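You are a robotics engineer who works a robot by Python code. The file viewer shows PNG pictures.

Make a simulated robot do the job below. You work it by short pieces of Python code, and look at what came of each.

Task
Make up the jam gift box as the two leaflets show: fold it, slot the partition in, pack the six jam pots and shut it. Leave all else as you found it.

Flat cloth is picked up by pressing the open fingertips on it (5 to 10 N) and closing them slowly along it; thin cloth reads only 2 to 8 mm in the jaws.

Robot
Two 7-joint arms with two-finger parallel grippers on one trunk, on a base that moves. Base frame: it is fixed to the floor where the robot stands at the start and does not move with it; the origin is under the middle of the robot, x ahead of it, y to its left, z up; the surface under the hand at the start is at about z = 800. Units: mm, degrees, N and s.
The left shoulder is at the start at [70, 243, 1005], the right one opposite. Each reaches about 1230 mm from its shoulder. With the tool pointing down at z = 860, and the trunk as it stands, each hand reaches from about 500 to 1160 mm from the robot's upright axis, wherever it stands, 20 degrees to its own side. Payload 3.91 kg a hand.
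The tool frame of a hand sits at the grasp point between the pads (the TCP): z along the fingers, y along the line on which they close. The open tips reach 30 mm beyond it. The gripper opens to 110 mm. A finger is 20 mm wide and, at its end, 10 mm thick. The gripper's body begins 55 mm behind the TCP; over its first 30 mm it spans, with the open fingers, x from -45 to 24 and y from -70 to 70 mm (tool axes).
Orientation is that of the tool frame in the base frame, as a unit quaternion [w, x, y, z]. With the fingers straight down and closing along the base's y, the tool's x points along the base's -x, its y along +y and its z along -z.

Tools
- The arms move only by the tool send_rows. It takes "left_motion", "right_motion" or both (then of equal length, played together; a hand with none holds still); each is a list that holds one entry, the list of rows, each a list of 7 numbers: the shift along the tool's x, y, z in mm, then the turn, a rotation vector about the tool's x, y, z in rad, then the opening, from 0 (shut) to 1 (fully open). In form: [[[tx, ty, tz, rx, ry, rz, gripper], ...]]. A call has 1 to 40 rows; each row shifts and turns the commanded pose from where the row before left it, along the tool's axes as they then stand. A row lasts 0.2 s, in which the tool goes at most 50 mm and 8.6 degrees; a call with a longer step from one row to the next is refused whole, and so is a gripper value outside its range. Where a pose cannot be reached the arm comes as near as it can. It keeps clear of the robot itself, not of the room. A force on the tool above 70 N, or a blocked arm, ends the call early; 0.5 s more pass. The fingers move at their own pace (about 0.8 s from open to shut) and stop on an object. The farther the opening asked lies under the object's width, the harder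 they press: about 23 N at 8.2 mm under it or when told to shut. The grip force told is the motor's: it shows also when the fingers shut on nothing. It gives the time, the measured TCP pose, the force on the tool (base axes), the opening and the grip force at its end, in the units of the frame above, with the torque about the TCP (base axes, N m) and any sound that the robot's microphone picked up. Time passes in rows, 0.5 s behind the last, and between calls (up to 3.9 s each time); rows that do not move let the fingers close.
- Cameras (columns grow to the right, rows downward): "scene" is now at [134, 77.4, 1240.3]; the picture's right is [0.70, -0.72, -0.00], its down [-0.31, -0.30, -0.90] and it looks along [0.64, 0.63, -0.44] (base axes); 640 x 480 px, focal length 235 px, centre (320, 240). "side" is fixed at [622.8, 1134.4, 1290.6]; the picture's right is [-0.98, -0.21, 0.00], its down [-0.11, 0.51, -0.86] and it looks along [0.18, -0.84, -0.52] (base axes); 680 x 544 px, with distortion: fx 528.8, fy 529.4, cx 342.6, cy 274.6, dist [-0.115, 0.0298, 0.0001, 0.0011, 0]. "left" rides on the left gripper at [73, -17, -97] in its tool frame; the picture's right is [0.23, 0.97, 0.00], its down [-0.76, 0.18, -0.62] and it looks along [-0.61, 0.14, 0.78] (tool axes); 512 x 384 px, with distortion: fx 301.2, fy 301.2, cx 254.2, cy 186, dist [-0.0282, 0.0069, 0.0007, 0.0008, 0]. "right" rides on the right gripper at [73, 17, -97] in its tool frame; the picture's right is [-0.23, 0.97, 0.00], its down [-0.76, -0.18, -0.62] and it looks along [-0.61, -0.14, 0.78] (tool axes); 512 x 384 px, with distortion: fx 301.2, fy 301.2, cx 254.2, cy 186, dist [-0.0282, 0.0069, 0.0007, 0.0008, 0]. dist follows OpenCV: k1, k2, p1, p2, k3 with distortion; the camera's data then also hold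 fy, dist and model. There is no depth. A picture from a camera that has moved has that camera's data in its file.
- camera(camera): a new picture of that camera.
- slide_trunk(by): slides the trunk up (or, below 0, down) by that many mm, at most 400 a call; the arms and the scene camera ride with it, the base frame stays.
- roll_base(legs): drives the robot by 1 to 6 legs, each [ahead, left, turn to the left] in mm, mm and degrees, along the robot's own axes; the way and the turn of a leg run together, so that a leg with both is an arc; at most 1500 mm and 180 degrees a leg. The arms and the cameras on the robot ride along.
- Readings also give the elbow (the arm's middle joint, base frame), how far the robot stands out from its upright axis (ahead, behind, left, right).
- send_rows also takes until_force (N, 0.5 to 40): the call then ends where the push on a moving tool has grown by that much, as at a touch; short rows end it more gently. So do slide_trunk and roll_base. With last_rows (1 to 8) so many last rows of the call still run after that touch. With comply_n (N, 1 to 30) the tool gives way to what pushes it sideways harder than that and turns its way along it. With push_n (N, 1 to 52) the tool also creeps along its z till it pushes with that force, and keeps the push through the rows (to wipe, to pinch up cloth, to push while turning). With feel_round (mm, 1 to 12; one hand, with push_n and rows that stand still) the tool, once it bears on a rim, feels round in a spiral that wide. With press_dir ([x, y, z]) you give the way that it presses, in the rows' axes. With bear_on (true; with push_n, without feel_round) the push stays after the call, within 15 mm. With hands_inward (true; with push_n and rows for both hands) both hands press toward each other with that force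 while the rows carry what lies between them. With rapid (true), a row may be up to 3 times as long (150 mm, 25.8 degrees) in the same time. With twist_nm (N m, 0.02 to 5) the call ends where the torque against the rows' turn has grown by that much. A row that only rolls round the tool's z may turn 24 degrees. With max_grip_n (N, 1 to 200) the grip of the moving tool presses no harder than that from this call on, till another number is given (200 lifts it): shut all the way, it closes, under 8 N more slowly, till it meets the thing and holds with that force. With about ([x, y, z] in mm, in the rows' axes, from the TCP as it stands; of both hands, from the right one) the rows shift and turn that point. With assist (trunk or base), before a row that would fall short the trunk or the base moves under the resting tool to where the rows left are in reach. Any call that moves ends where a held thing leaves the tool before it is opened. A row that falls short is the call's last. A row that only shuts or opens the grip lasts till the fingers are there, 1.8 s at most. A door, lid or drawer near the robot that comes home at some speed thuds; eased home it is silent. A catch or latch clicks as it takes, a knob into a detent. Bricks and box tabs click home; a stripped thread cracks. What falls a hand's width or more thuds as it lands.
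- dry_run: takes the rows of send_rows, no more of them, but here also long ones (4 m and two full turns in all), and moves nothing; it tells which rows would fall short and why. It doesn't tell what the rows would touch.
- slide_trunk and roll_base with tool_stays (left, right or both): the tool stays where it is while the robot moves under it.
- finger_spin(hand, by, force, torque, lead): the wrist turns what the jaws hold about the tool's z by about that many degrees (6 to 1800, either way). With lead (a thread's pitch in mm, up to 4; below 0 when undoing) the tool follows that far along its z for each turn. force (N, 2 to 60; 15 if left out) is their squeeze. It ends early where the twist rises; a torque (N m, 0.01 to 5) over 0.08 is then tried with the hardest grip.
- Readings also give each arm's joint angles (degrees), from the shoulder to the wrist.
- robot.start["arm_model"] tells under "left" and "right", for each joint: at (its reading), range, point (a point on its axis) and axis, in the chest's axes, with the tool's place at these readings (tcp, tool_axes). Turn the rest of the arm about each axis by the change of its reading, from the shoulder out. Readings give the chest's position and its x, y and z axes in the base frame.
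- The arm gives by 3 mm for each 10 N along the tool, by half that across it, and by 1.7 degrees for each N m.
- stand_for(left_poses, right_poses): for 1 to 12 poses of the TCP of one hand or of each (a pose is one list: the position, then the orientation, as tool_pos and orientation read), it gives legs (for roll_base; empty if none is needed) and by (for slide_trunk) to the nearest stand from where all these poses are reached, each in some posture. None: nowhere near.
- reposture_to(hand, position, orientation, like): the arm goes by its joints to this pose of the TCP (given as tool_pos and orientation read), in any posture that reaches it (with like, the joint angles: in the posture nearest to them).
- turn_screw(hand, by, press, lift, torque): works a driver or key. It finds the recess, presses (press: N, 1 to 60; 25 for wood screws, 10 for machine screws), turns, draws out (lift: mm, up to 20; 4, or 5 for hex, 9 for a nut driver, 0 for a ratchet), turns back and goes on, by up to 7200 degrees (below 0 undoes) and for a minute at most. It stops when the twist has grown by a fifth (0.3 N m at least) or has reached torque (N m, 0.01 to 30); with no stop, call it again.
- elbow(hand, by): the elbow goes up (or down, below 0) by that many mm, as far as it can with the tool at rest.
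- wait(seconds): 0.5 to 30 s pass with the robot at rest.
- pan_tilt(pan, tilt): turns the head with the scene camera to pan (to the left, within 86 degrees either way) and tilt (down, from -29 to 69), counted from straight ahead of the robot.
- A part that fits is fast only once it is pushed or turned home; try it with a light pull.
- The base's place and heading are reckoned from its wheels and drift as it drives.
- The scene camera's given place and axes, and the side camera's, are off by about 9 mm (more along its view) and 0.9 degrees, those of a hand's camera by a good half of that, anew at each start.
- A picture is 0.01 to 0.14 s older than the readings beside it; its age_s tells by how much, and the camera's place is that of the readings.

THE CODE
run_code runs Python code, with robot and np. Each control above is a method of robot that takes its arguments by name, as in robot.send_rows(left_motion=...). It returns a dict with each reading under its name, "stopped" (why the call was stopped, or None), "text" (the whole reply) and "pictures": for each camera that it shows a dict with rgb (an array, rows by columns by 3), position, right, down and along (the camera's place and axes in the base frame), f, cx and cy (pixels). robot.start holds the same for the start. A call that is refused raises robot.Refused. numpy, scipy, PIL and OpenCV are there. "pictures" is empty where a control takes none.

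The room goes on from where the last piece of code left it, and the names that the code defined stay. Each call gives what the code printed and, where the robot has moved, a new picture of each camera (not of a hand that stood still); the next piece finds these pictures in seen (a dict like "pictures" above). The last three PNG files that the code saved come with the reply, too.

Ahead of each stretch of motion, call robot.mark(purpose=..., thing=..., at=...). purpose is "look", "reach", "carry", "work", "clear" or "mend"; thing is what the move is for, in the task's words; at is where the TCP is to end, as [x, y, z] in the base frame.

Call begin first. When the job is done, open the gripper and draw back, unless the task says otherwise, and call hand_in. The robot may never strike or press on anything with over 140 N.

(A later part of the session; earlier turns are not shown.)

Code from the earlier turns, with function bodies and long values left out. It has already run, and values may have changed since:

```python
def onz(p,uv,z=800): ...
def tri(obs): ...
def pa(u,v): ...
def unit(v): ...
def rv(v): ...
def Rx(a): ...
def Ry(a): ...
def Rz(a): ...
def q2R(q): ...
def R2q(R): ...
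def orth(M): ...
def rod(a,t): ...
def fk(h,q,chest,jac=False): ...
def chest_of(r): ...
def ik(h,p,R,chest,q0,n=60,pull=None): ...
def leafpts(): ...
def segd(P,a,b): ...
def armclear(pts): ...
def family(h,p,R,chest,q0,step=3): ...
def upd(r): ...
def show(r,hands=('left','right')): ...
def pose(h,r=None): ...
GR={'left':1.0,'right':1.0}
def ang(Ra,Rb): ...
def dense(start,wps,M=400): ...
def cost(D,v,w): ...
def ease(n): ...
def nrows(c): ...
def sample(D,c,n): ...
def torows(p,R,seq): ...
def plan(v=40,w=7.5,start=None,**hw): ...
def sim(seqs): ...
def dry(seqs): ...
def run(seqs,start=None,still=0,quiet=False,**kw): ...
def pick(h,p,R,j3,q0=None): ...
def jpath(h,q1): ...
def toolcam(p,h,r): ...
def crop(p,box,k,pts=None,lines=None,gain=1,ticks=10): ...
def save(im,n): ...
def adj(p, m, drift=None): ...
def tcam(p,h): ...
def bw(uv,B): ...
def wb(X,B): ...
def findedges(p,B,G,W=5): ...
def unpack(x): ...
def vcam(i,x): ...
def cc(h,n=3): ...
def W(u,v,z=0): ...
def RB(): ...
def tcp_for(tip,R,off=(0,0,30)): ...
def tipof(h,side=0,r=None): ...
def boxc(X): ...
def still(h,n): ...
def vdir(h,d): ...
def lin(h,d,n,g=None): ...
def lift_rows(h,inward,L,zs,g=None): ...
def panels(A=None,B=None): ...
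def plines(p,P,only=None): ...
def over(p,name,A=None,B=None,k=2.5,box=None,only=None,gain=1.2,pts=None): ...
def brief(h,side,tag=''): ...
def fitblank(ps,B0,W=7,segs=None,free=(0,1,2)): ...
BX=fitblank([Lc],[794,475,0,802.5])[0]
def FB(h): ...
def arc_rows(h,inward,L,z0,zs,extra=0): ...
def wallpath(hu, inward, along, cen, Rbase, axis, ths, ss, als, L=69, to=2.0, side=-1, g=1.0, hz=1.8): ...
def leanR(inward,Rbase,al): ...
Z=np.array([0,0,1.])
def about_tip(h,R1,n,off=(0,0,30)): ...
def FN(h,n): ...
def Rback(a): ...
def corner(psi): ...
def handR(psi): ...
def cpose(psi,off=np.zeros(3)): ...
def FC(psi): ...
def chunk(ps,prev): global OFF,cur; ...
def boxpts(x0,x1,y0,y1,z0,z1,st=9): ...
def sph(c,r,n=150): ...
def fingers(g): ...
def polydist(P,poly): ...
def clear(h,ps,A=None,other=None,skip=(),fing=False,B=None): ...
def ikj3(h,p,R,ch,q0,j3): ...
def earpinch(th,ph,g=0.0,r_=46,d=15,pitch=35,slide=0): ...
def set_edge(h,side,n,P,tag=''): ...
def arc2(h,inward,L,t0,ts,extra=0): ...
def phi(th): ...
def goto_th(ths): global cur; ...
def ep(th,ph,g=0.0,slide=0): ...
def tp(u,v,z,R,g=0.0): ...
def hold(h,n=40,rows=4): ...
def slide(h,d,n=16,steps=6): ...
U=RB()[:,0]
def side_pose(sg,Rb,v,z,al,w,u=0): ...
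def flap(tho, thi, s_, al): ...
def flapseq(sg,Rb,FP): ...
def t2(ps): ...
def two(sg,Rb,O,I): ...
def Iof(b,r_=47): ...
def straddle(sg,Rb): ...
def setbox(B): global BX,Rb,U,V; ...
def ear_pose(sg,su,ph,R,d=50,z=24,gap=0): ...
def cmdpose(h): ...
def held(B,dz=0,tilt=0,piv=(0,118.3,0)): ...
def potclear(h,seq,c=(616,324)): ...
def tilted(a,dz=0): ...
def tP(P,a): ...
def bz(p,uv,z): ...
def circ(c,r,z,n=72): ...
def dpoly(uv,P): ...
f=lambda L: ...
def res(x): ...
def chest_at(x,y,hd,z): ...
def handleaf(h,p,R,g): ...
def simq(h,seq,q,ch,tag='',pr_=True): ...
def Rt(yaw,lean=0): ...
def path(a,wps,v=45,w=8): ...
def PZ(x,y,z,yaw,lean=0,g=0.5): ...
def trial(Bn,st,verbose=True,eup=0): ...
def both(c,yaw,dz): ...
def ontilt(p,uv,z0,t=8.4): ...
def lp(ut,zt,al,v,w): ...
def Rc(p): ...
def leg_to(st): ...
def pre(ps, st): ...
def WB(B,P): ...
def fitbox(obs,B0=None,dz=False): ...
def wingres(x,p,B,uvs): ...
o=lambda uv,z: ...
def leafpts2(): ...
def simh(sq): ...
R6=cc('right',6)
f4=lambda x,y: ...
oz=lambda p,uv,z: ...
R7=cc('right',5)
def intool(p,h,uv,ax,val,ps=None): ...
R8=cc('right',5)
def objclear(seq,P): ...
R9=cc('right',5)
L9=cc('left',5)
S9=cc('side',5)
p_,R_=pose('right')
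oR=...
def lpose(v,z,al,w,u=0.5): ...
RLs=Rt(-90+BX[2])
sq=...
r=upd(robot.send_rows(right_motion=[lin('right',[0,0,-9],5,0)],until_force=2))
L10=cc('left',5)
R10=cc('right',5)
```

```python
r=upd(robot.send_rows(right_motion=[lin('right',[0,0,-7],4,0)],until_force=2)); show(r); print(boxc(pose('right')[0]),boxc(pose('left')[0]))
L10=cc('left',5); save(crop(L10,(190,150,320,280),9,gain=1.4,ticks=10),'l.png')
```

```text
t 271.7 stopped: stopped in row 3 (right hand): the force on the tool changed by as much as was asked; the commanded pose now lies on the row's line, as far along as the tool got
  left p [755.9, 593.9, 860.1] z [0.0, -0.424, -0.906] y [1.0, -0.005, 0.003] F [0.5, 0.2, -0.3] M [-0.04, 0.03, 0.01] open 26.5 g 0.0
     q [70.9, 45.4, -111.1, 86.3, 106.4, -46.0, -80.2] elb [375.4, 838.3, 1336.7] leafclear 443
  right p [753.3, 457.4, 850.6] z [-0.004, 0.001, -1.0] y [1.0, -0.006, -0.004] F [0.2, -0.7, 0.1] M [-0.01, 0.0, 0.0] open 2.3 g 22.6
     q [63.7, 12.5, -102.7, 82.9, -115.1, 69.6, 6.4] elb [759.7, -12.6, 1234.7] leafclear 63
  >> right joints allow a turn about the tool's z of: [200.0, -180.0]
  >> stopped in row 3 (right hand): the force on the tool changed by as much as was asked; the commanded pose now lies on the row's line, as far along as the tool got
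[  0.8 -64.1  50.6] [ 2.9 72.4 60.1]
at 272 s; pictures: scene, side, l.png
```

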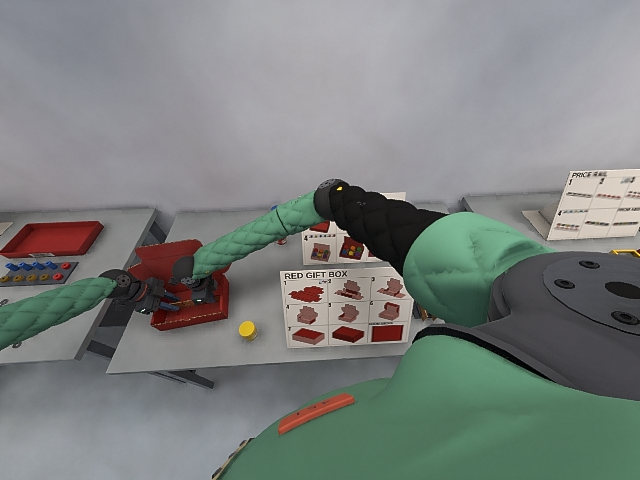

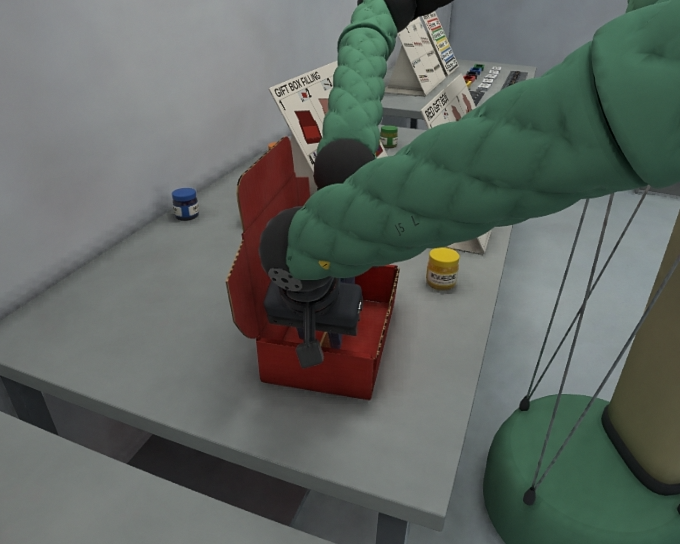

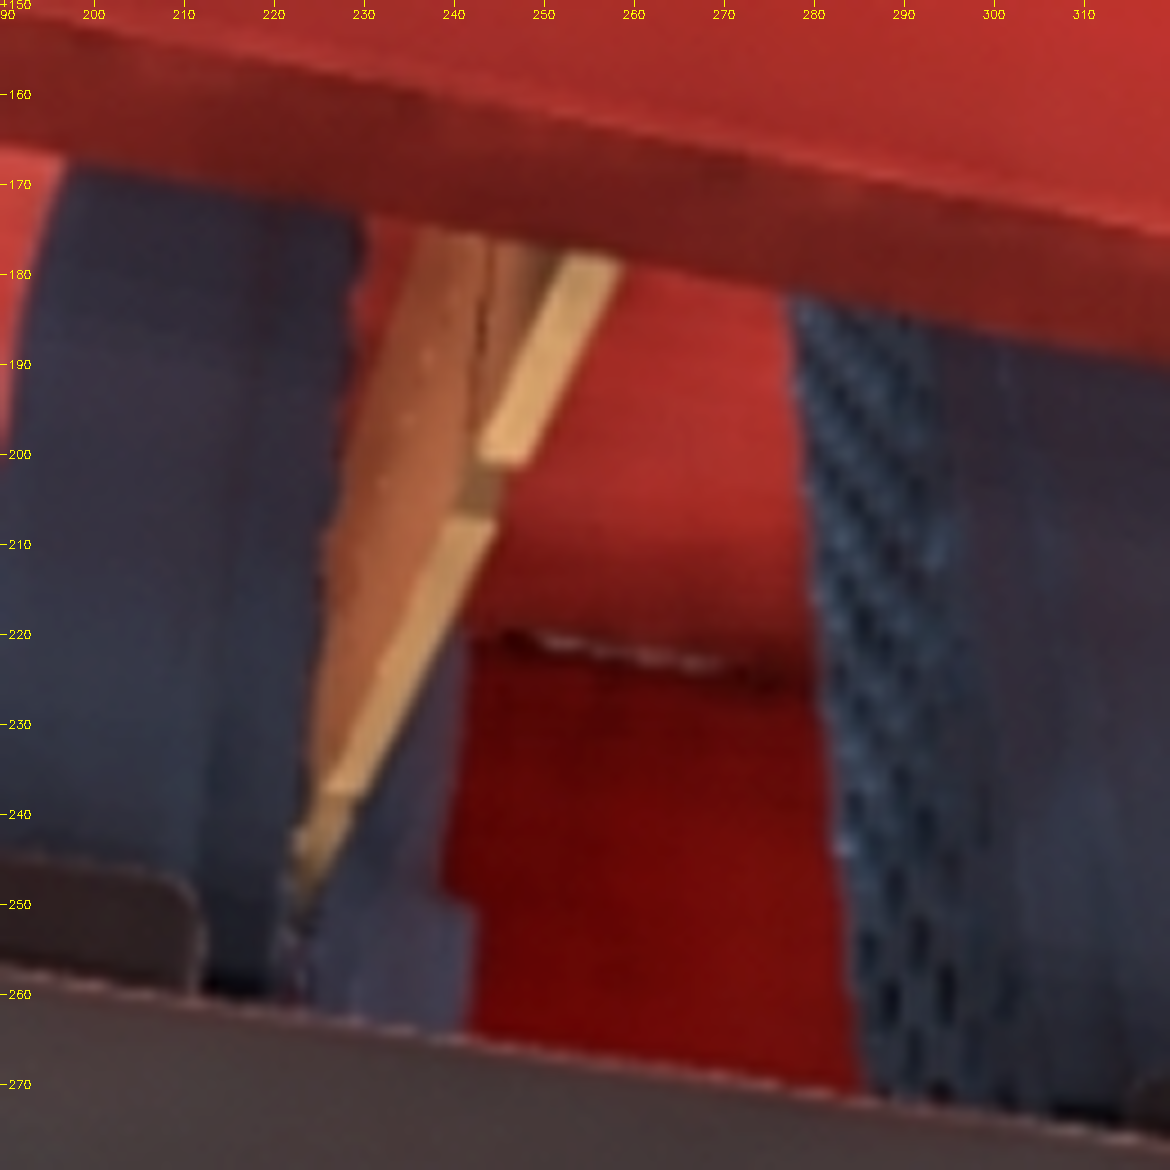

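```python
for z in (45,48,51): print(z,[bz(L10,uv,z) for uv in [(255.5,179),(245.3,201),(242,207),(227.5,238),(226,241.5)]])
du=bz(L10,(255.5,179),48)[0]-boxc(pose('left')[0])[0]; print(du)
pL_,RL_=pose('left'); pR_,RR_=pose('right')
tl_=pL_+U*du-Z*4
sq={'left':[(tl_,RL_,.15),(tl_,RL_,0),(tl_,RL_,0),(tl_,RL_,0)]}
robot.mark(purpose='reach',thing='long partition strip',at=[float(x) for x in tl_])
r=run(sq)
```

```text
45 [array([ 1.5, 61.8, 45. ]), array([ 1.5, 34.4, 45. ]), array([ 1.2, 25.2, 45. ]), array([  0.9, -40.1,  45. ]), array([  1. , -50.2,  45. ])]
48 [array([ 0.7, 67.3, 48. ]), array([ 0.6, 41. , 48. ]), array([ 0.3, 32.2, 48. ]), array([  0.1, -30.3,  48. ]), array([  0.1, -40. ,  48. ])]
51 [array([-0.2, 72.7, 51. ]), array([-0.2, 47.6, 51. ]), array([-0.5, 39.2, 51. ]), array([ -0.8, -20.6,  51. ]), array([ -0.7, -29.8,  51. ])]
-2.271322976676314
t 273.1 stopped: None
  left p [752.9, 593.4, 857.1] z [-0.001, -0.428, -0.904] y [1.0, -0.006, 0.001] F [0.2, 1.6, -0.3] M [0.21, -0.02, 0.06] open 2.5 g 23.1
     q [70.4, 45.4, -110.9, 86.1, 106.5, -45.9, -80.5] elb [374.9, 835.4, 1331.5] leafclear 443
  right p [751.9, 455.7, 850.4] z [-0.004, 0.001, -1.0] y [1.0, -0.003, -0.004] F [-0.8, -0.9, 0.6] M [-0.15, 0.0, 0.07] open 2.3 g 22.6
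     q [63.8, 12.6, -102.8, 83.1, -115.2, 69.6, 6.4] elb [758.9, -14.9, 1234.8] leafclear 63
  >> left joints allow a turn about the tool's z of: [90.0, -270.0]
   miss left [-0.7 -0.5  1. ] 0.25
at 273 s; pictures: scene, left, side
```

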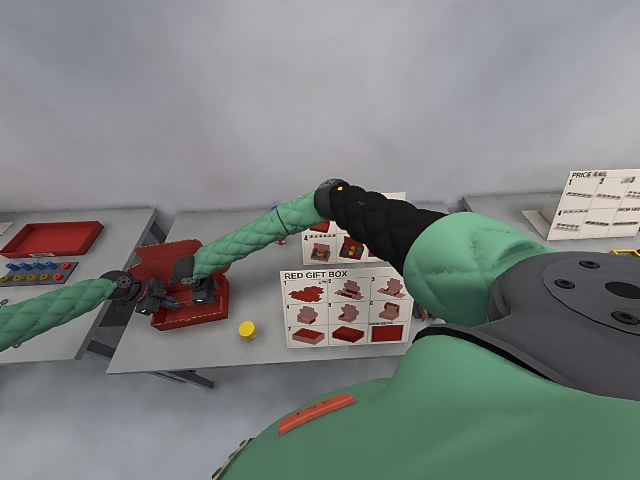

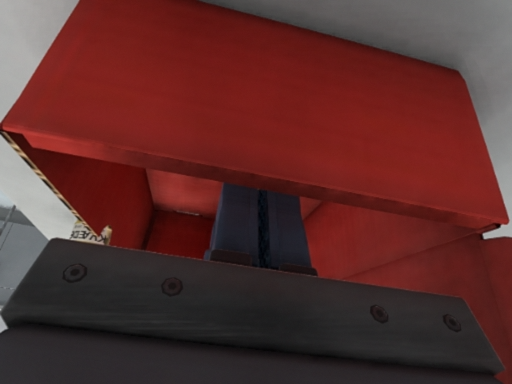

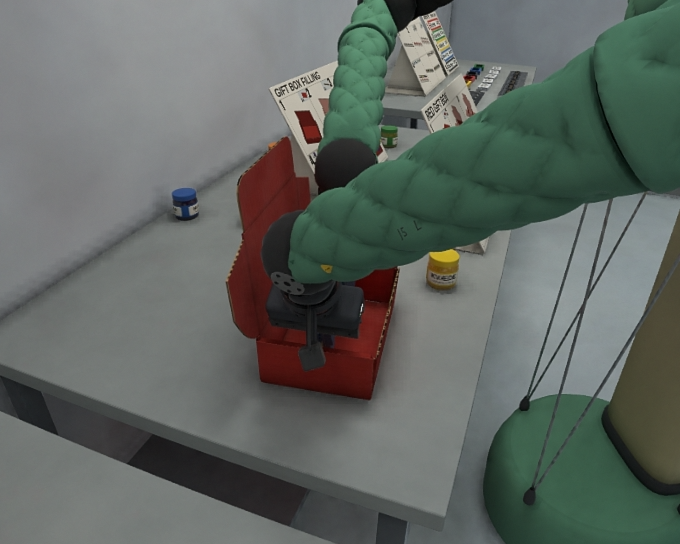

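```python
print(tri([(R7,(330,69)),(R8,(302,41))]), tri([(R6,(329.5,55.5)),(R8,(371,25)),(R7,(424,45))]))
save(crop(R8,(230,0,430,100),6,gain=2.2,ticks=10),'r.png'); save(crop(R7,(250,0,512,140),5,gain=2.2,ticks=10),'a.png')
print(tri([(R6,(299.6,99)),(R7,(374.8,146)),(R8,(328.8,88.8))]),tri([(R6,(349.7,88)),(R8,(405.8,72)),(R7,(494,124))]))
```

```text
(array([ 623. , -366.2,  800.6]), [array([-0.4,  0.4]), array([ 0.3, -0.3])]) (array([ 629.6, -324.1,  798.9]), [array([ 0.8, -0.5]), array([-1.5, -0.9]), array([0.3, 2.3])])
(array([ 639.9, -361.5,  845.3]), [array([0.1, 0.8]), array([-0. , -0.1]), array([-0.1, -1.2])]) (array([ 644.9, -321.4,  847. ]), [array([0.1, 1. ]), array([ 0.2, -1.6]), array([-0.3,  0.1])])
at 273 s; pictures: r.png, a.png
```

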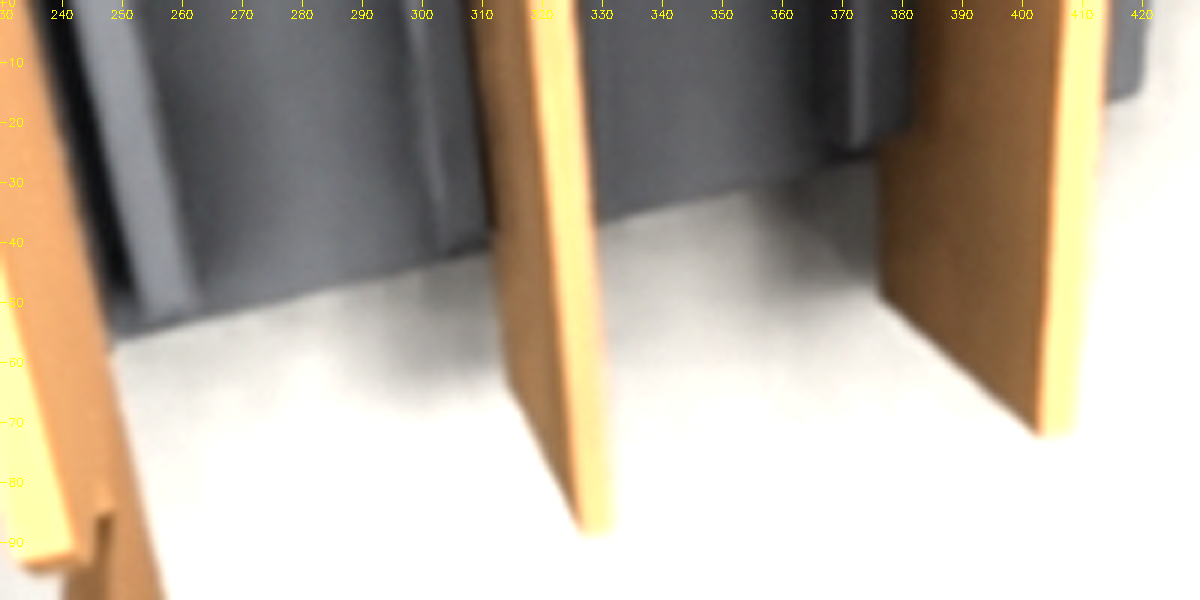

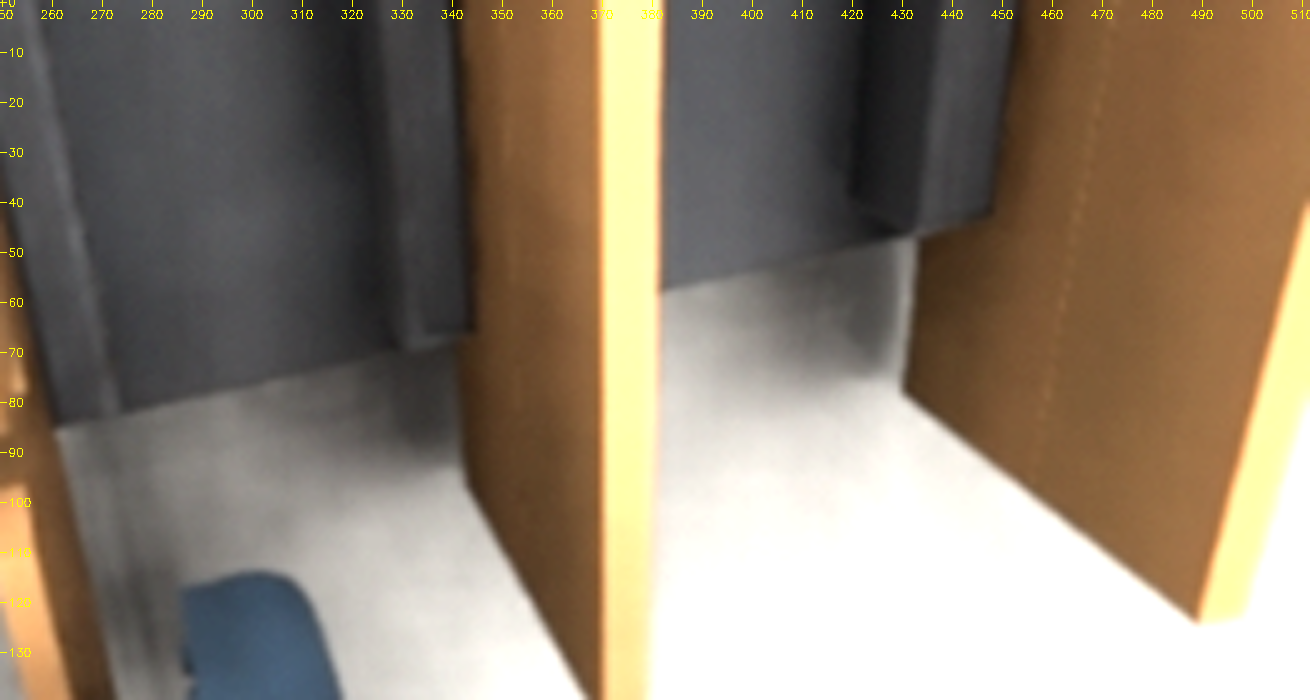

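```python
ax_=Rz(-8.8)[:,0]
def gshort(far,z=857.5,w=24): p=np.array([*far,z])-46*ax_; return (p,Rt(-8.8),w/110)
gs=gshort((639.6,-361.6))
pR_,RR_=pose('right')
pre_=[(pR_,RR_,.2),(pR_+Z*8,RR_,.22)]
GR['right']=.22
sq=plan(v=46,start={'right':pre_[-1][:2]},right=[(W(-4,-68,130),Rt(-90),.22),(W(-15,-160,270),Rt(-84),.22),PZ(740,80,1135,-60,0,.22),PZ(680,-270,1130,-18,0,.22),(gs[0]+[12,-4,130],gs[1],.22),(gs[0]+Z*35,gs[1],.22),gs])
sq={'right':pre_+sq['right']}; simh(sq)
for ps_ in sq['right'][2:10:2]: print(boxc(ps_[0]),clear('right',ps_))
robot.mark(purpose='reach',thing='first cross strip of the partition',at=[float(x) for x in gs[0]])
r=run(sq)
R11=cc('right',5); save(crop(R11,(130,0,450,290),4,gain=1.4,ticks=10),'r.png')
```

```text
right            n=32 q [72, 94, -135, 119, -132, 38, -107] elb [441, -602, 1455] arm 61 hand 46 lim 8 err 0.0
[ -1.  -65.9  69.7] body lid 11 | fing topR 31 | table 124/39.6 | hand 38
[ -3.8 -67.8 125.9] body lid 18 | fing topR 40 | table 181/95.9 | hand 67
[-10.5 -99.  208.9] body tuck 30 | fing wingR 66 | table 264/178.9 | hand 120
[ -15.  -162.6  271.4] body tuck 75 | fing wingR 90 | table 326/241.4 | hand 206
t 280.6 stopped: None
  left p [751.9, 591.6, 856.6] z [-0.001, -0.428, -0.904] y [1.0, -0.006, 0.001] F [-0.7, 0.8, 1.4] M [0.02, -0.02, 0.0] open 2.5 g 23.1
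     q [70.1, 45.1, -110.8, 85.0, 107.4, -46.1, -81.7] elb [375.6, 835.2, 1332.3] leafclear 443
  right p [596.6, -356.3, 860.5] z [0.0, 0.002, -1.0] y [0.152, 0.988, 0.002] F [-0.6, -0.1, 0.4] M [-0.03, -0.01, -0.02] open 23.7 g 0.0
     q [65.6, 93.6, -127.8, 119.1, -131.6, 38.1, -107.1] elb [435.9, -604.1, 1458.4] leafclear 66
  >> right joints allow a turn about the tool's z of: [280.0, -60.0]
   miss right [ 2.5 -1.7  3. ] 0.14
at 281 s; pictures: scene, right, side, r.png
```

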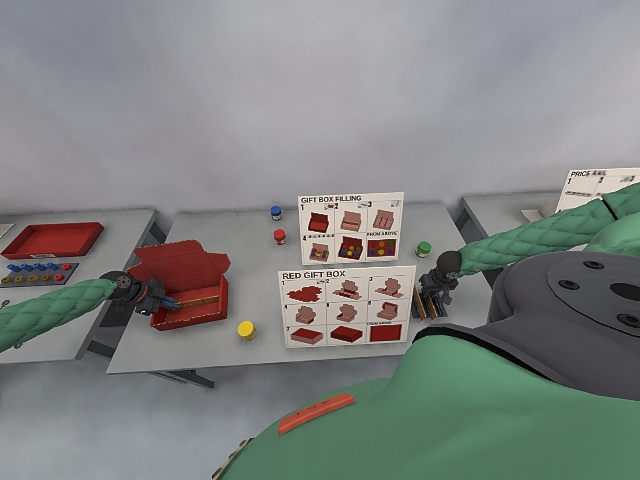

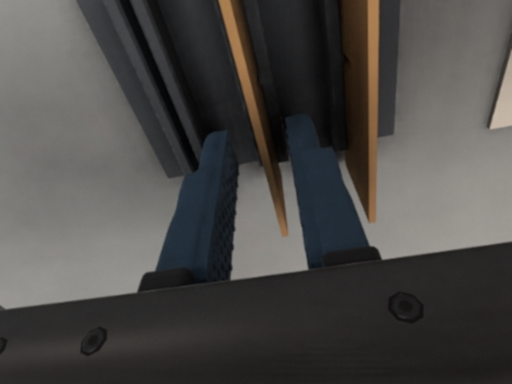

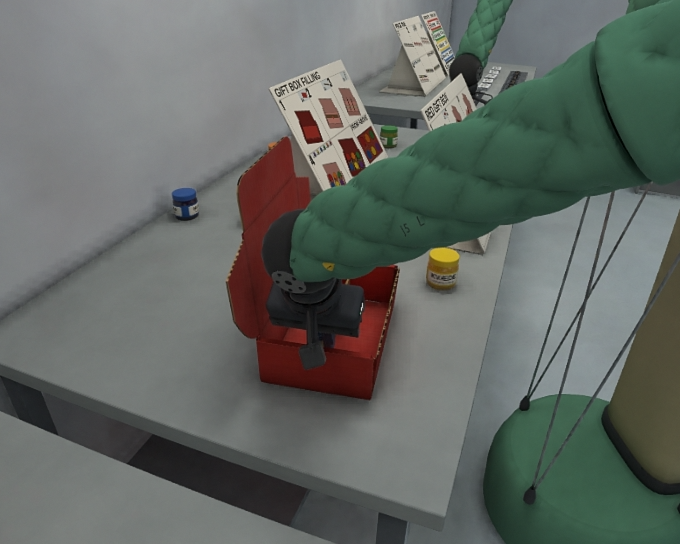

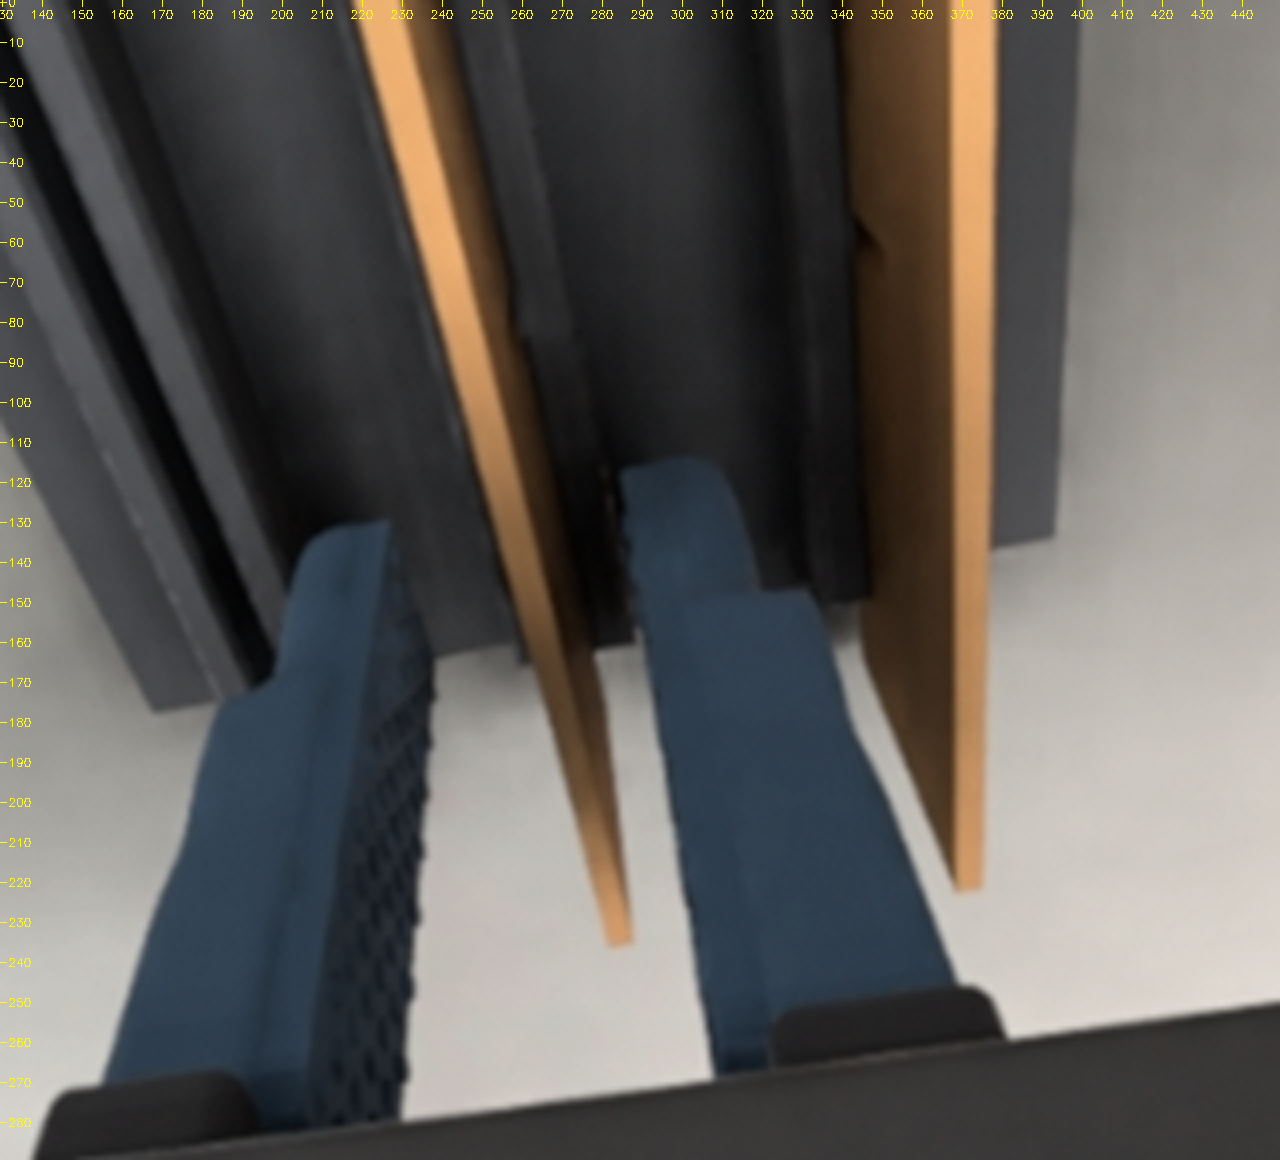

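```python
p_,R_=pose('right')
T_=[intool(R11,'right',uv,2,p_[2]-846) for uv in [(224.5,0),(250,100),(284.7,235.5),(373,0),(371.7,222)]]; print(T_)
dy=np.mean([t[1] for t in T_[1:3]]); print('first slot',[intool(R11,'right',uv,1,T_[3][1]-1.5) for uv in [(343,53),(350,62)]])
far2=p_+R_@T_[4]; print(far2)
g1=p_+R_[:,1]*dy+R_[:,0]*(T_[2][0]+46)-Z*3
sq={'right':[(g1,R_,.14),(g1,R_,0),(g1,R_,0),(g1,R_,0),(g1+Z*6,R_,0),(g1+Z*22,R_,0),(g1+Z*48,R_,0),(g1+Z*70,R_,0)]}
robot.mark(purpose='carry',thing='first cross strip of the partition',at=[float(x) for x in W(18,-35,58)])
r=run(sq)
R12=cc('right',6); save(crop(R12,(190,0,320,190),6,gain=1.8,ticks=10),'r.png')
P12=cc('scene',6); save(crop(P12,(395,225,495,345),9,gain=1.2,ticks=10),'sc.png')
```

```text
[array([56.1,  1.4, 14.5]), array([25.2,  1.5, 14.5]), array([-46. ,   1.7,  14.5]), array([46.5, 42.8, 14.5]), array([-45.9,  43.2,  14.5])]
first slot [array([21.9, 41.3, 51.3]), array([21.8, 41.3, 39. ])]
[ 648.5 -320.5  846.1]
t 283.6 stopped: None
  left p [752.0, 591.5, 856.5] z [-0.001, -0.428, -0.904] y [1.0, -0.006, 0.001] F [0.0, 0.4, 0.2] M [-0.02, -0.02, 0.01] open 2.5 g 22.5
     q [70.1, 45.0, -110.8, 84.9, 107.5, -46.1, -81.8] elb [376.0, 831.5, 1327.5] leafclear 442
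  right p [596.0, -353.7, 926.2] z [-0.002, 0.004, -1.0] y [0.152, 0.988, 0.004] F [0.2, 0.5, 0.4] M [0.0, 0.02, -0.04] open 2.5 g 23.0
     q [65.8, 100.7, -121.4, 125.4, -126.1, 44.5, -114.1] elb [380.6, -620.8, 1491.9] leafclear 76
  >> right joints allow a turn about the tool's z of: [290.0, -60.0]
   miss right [-0.8  1.  -1.3] 0.16
at 284 s; pictures: scene, right, side, r.png, sc.png
```

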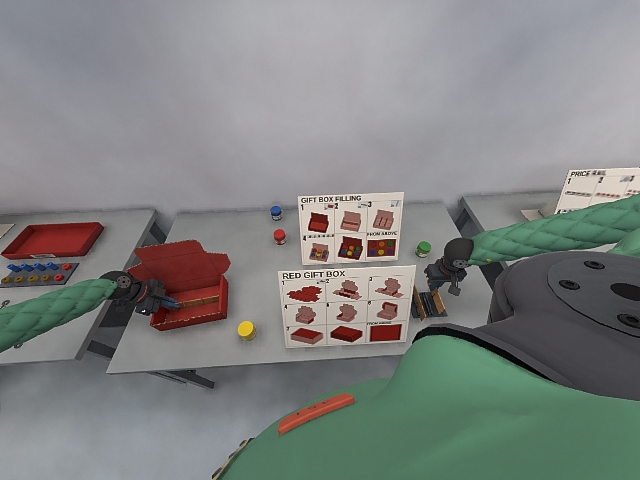

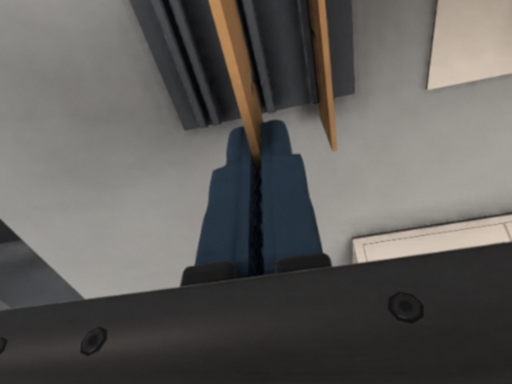

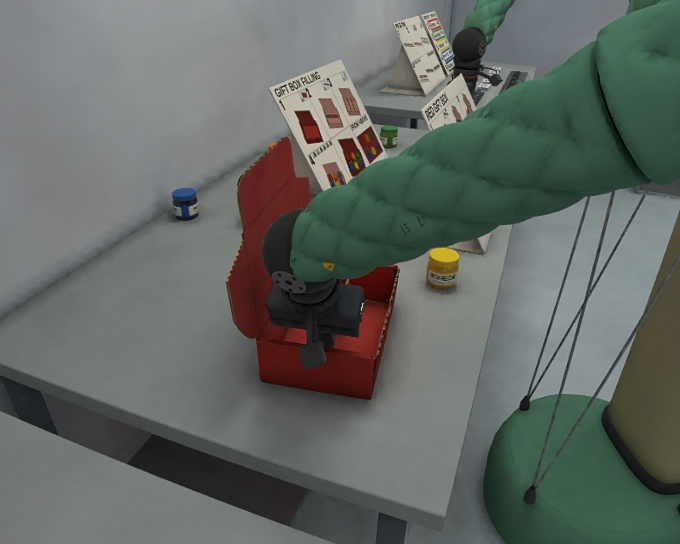

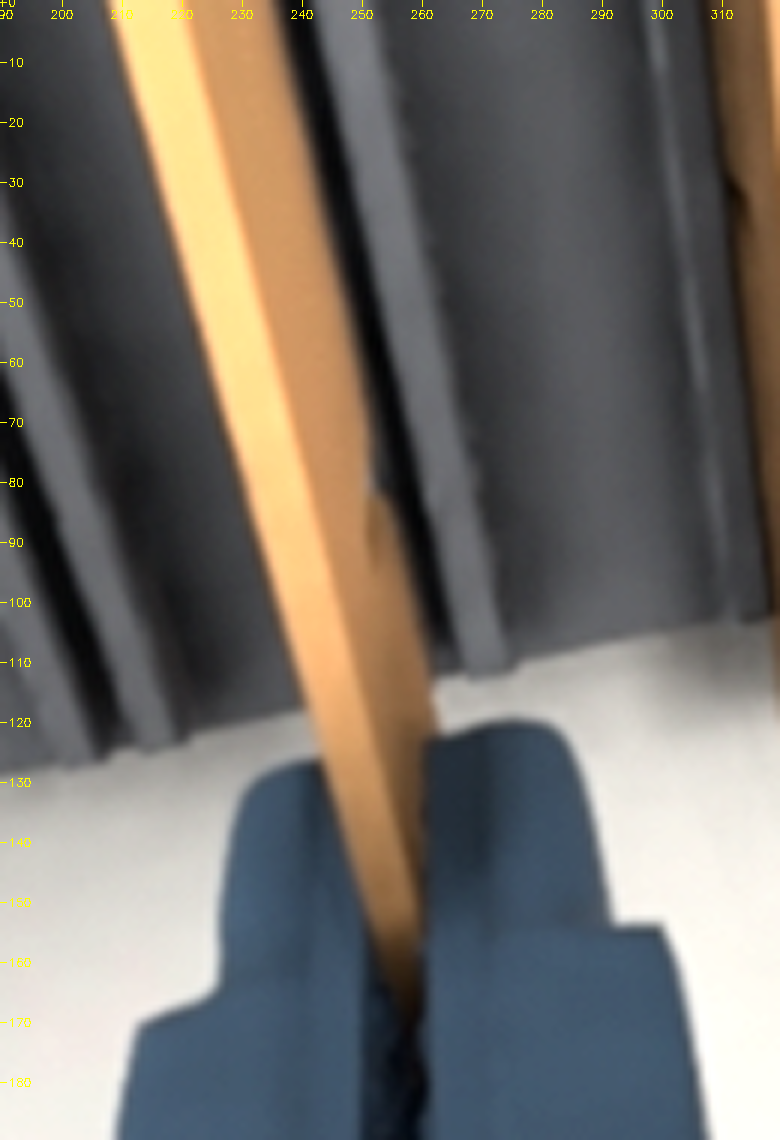

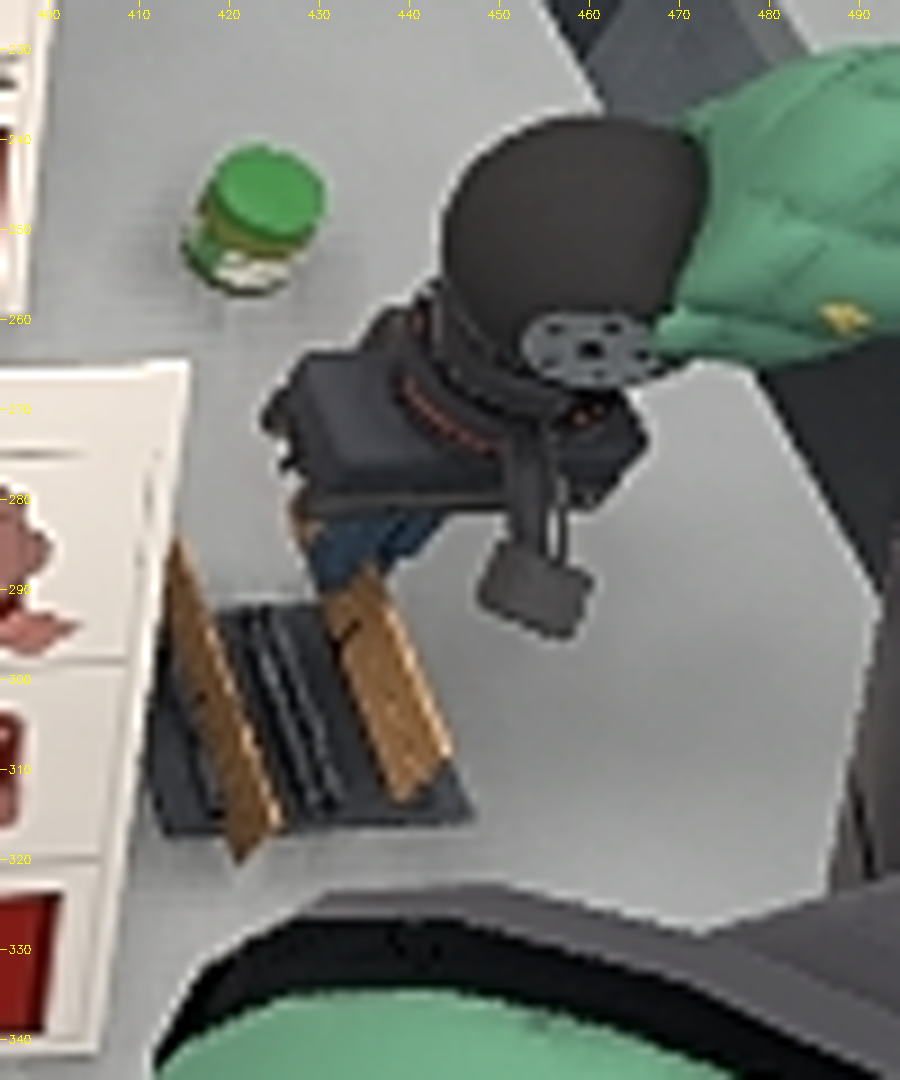

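```python
for z in (53,55,57): print(z,[intool(R12,'right',uv,2,z) for uv in [(251.8,71),(255,84),(235.5,0)]])
print([intool(R12,'right',uv,1,1.5) for uv in [(251.8,71),(255,84),(251.8,94),(235.5,0)]],[intool(R12,'right',uv,1,0) for uv in [(213.5,0),(246,120)]])
SSTRIP=boxpts(-46,86,-1.5,1.5,10,56,10)
hov=(W(20,-35.4,112),Rt(BX[2]),0.0)
sq=plan(v=46,right=[PZ(612,-360,1060,-9,0,0),PZ(680,-290,1160,-8,0,0),PZ(745,60,1165,-3,0,0),(W(2,-135,290),Rt(0),0),(W(17,-42,165),Rt(0),0),hov]); simh(sq); print(objclear(sq['right'],SSTRIP))
for ps_ in sq['right'][-9::2]: print(boxc(ps_[0]),clear('right',ps_))
r=run(sq)
R13=cc('right',6); L13=cc('left',5)
over(R13,'r.png',k=2.2,box=(0,0,512,300)); save(crop(R13,(160,0,350,170),6,gain=1.8,ticks=10),'a.png'); save(crop(L13,(100,140,420,290),4,gain=1.6,ticks=10),'l.png')
```

```text
53 [array([24.1,  1.2, 53. ]), array([18. ,  1.3, 53. ]), array([52.8,  1.4, 53. ])]
55 [array([23.5,  1. , 55. ]), array([17.3,  1.1, 55. ]), array([52.6,  1.2, 55. ])]
57 [array([22.9,  0.9, 57. ]), array([16.6,  0.9, 57. ]), array([52.4,  1. , 57. ])]
[array([25.2,  1.5, 49.7]), array([18.9,  1.5, 50.4]), array([23.9,  1.5, 26.4]), array([53. ,  1.5, 51.6])] [array([59.1,  0. ,  4.5]), array([24.5,  0. ,  3.9])]
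 right            n=29 q [65, 10, -98, 80, -113, 75, -87] elb [763, 7, 1248] arm 78 hand 49 lim 8 err 0.0
34
[  -0.8 -212.3  322.1] body tuck 132 | fing tuck 132 | table 377/292.1 | hand 279
[   2.5 -128.3  286.1] body tuck 88 | fing tuck 76 | table 341/256.1 | hand 188
[ 11.3 -66.  220.4] body tuck 34 | fing lid 61 | table 275/190.4 | hand 105
[ 18.3 -38.5 146.1] body lid 21 | fing lid 48 | table 201/116.1 | hand 54
[ 20.  -35.4 112. ] body lid 17 | fing lid 44 | table 167/82.0 | hand 36
t 290.4 stopped: None
  left p [751.2, 592.7, 855.9] z [-0.001, -0.428, -0.904] y [1.0, -0.003, 0.001] F [0.2, -0.2, 0.5] M [0.03, -0.01, 0.01] open 2.5 g 22.8
     q [70.6, 45.4, -111.2, 86.2, 106.7, -45.8, -80.6] elb [376.6, 834.7, 1332.6] leafclear 442
  right p [772.7, 487.6, 909.6] z [0.006, -0.004, -1.0] y [0.0, 1.0, -0.004] F [-0.9, -0.6, -0.5] M [0.05, -0.02, 0.02] open 2.5 g 23.2
     q [65.1, 11.2, -97.7, 82.7, -114.3, 75.2, -85.5] elb [763.7, -2.2, 1247.7] leafclear 99
  >> right joints allow a turn about the tool's z of: [290.0, -90.0]
   miss right [ 0.1  1.6 -2.4] 0.46
at 290 s; pictures: scene, right, side, r.png, a.png, l.png
```

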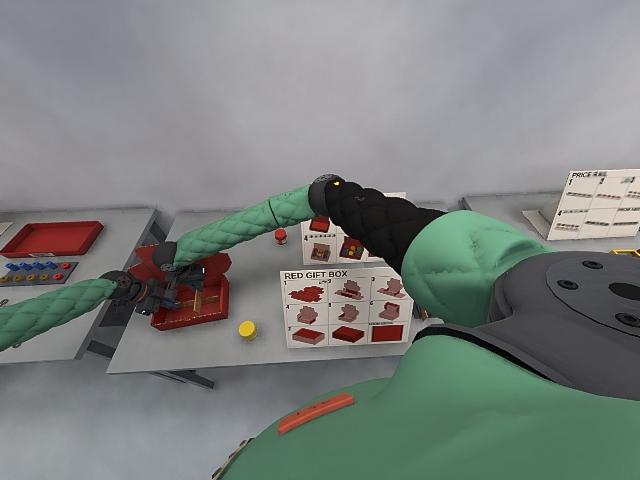

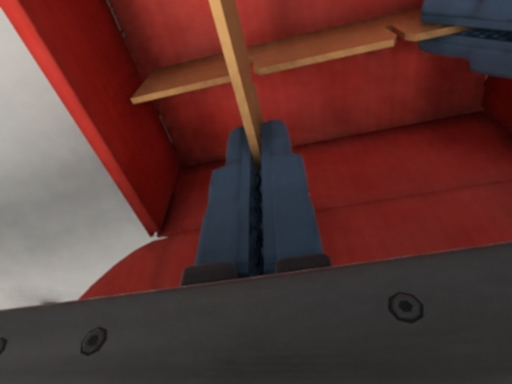

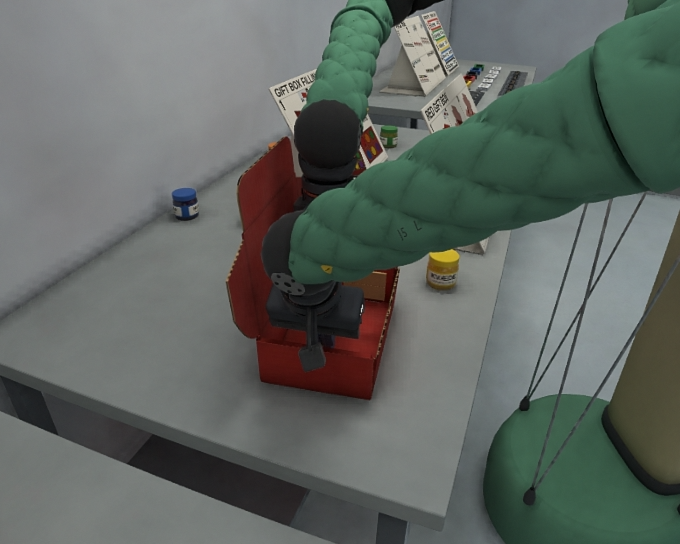

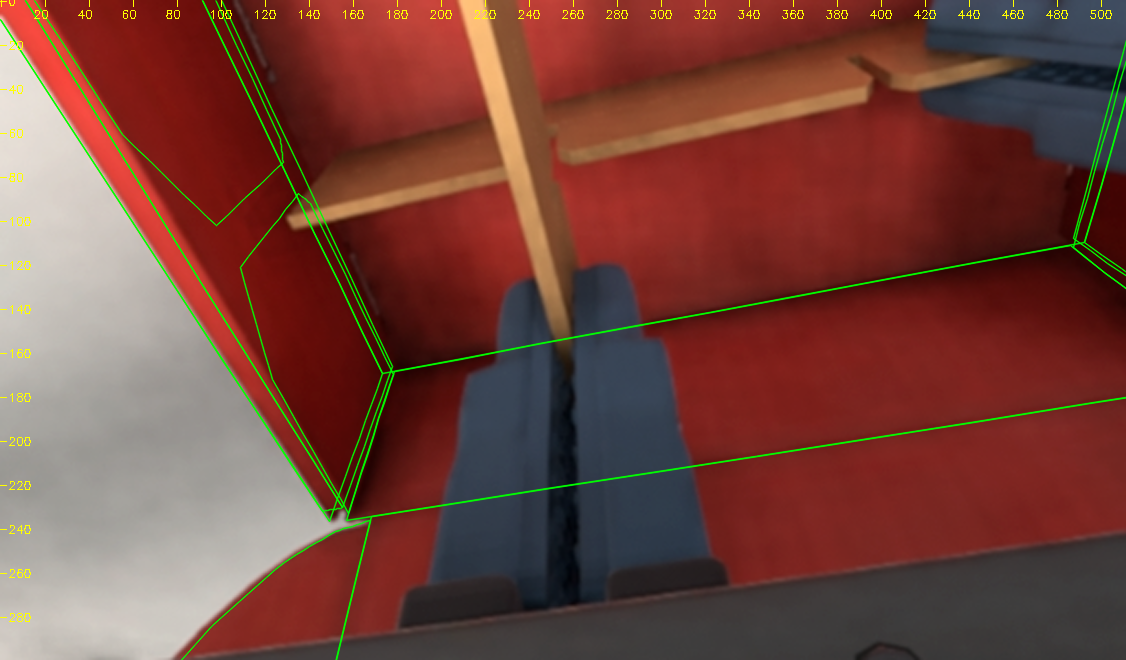

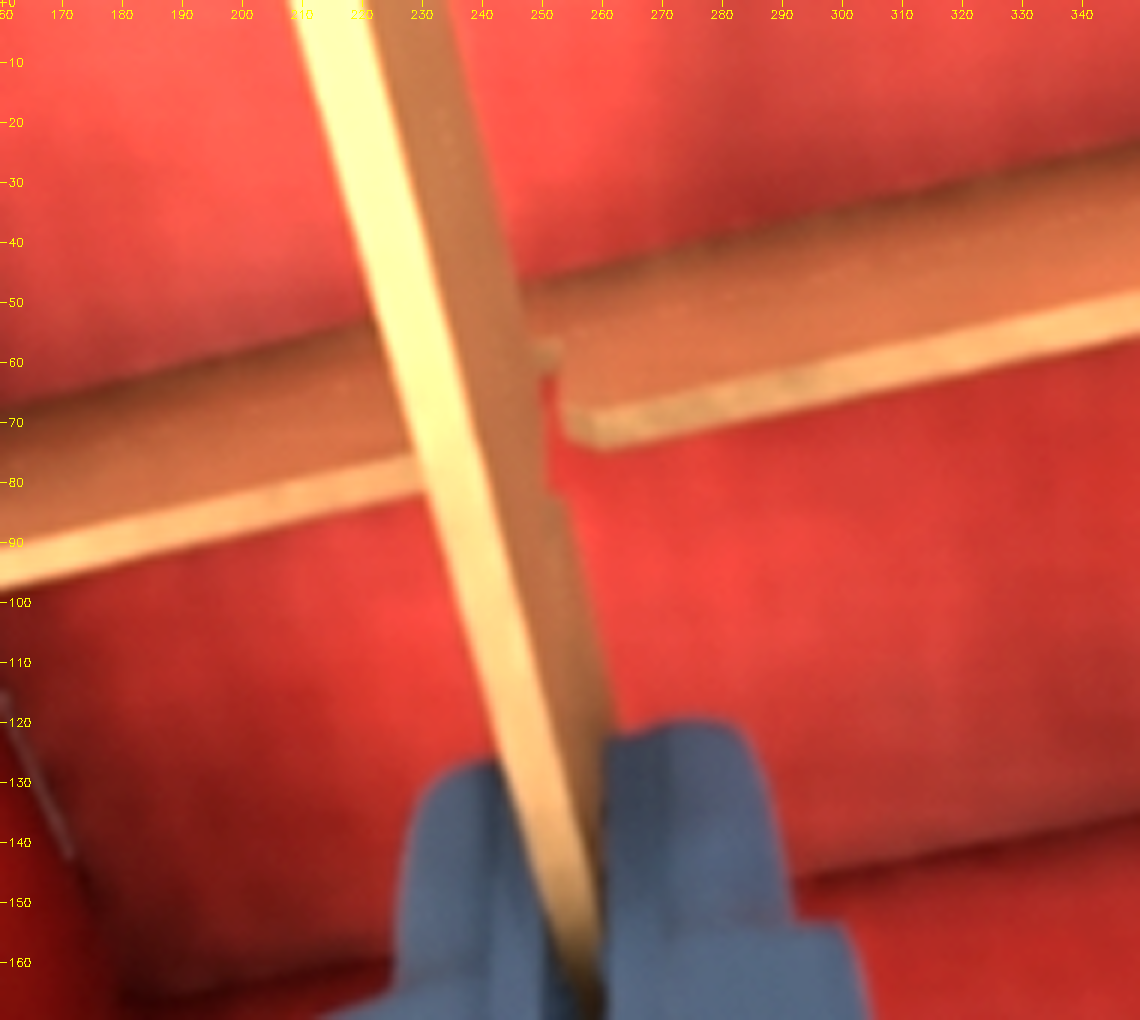

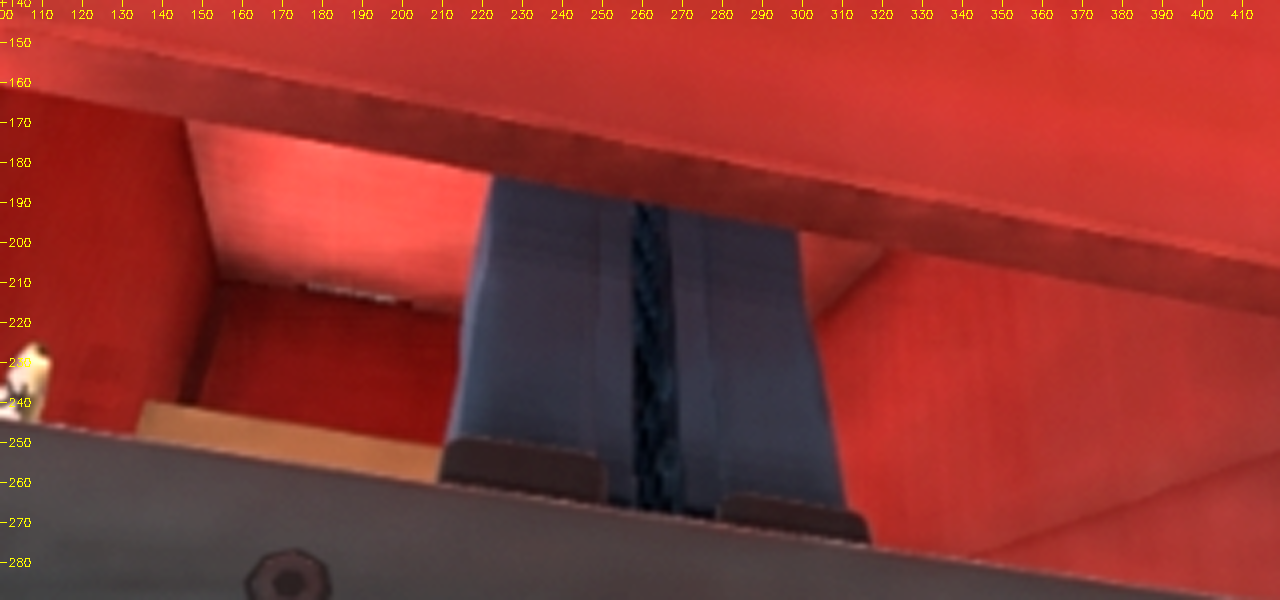

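```python
for z in (62,64,66):
    print(z,[intool(R13,'right',uv,2,z) for uv in [(131.5,101.5),(228,78),(259.8,71.8),(350,52.5),(394,42),(409,37.7)]])
print('slot wall',[intool(R13,'right',(254.3,70.5),2,z) for z in(67,69)],'slot bottom',[intool(R13,'right',(252.8,59),2,z) for z in(84,87)],'floor',[intool(R13,'right',uv,2,108) for uv in[(248,47),(350,23.5)]])
print('own mouth',[intool(R13,'right',uv,2,53) for uv in[(250.3,70),(254,83)]])
save(crop(R13,(370,5,440,60),14,gain=1.8,ticks=5),'a.png')
```

```text
62 [array([ 20.8, -64.5,  62. ]), array([ 21. , -12.9,  62. ]), array([20.4,  2.8, 62. ]), array([19.8, 45.4, 62. ]), array([20.1, 65.1, 62. ]), array([20.5, 71.6, 62. ])]
64 [array([ 20.1, -65.6,  64. ]), array([ 20.4, -13.2,  64. ]), array([19.8,  2.7, 64. ]), array([19.2, 45.8, 64. ]), array([19.5, 65.8, 64. ]), array([19.9, 72.5, 64. ])]
66 [array([ 19.5, -66.6,  66. ]), array([ 19.7, -13.6,  66. ]), array([19.2,  2.6, 66. ]), array([18.5, 46.3, 66. ]), array([18.8, 66.6, 66. ]), array([19.3, 73.3, 66. ])]
slot wall [array([20.1,  0. , 67. ]), array([19.5, -0.1, 69. ])] slot bottom [array([20.9, -0.7, 84. ]), array([20.1, -0.9, 87. ])] floor [array([ 21.8,  -3.6, 108. ]), array([ 21.2,  56.7, 108. ])]
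own mouth [array([25. , -0.6, 53. ]), array([18.9, -0.4, 53. ])]
at 290 s; pictures: a.png
```

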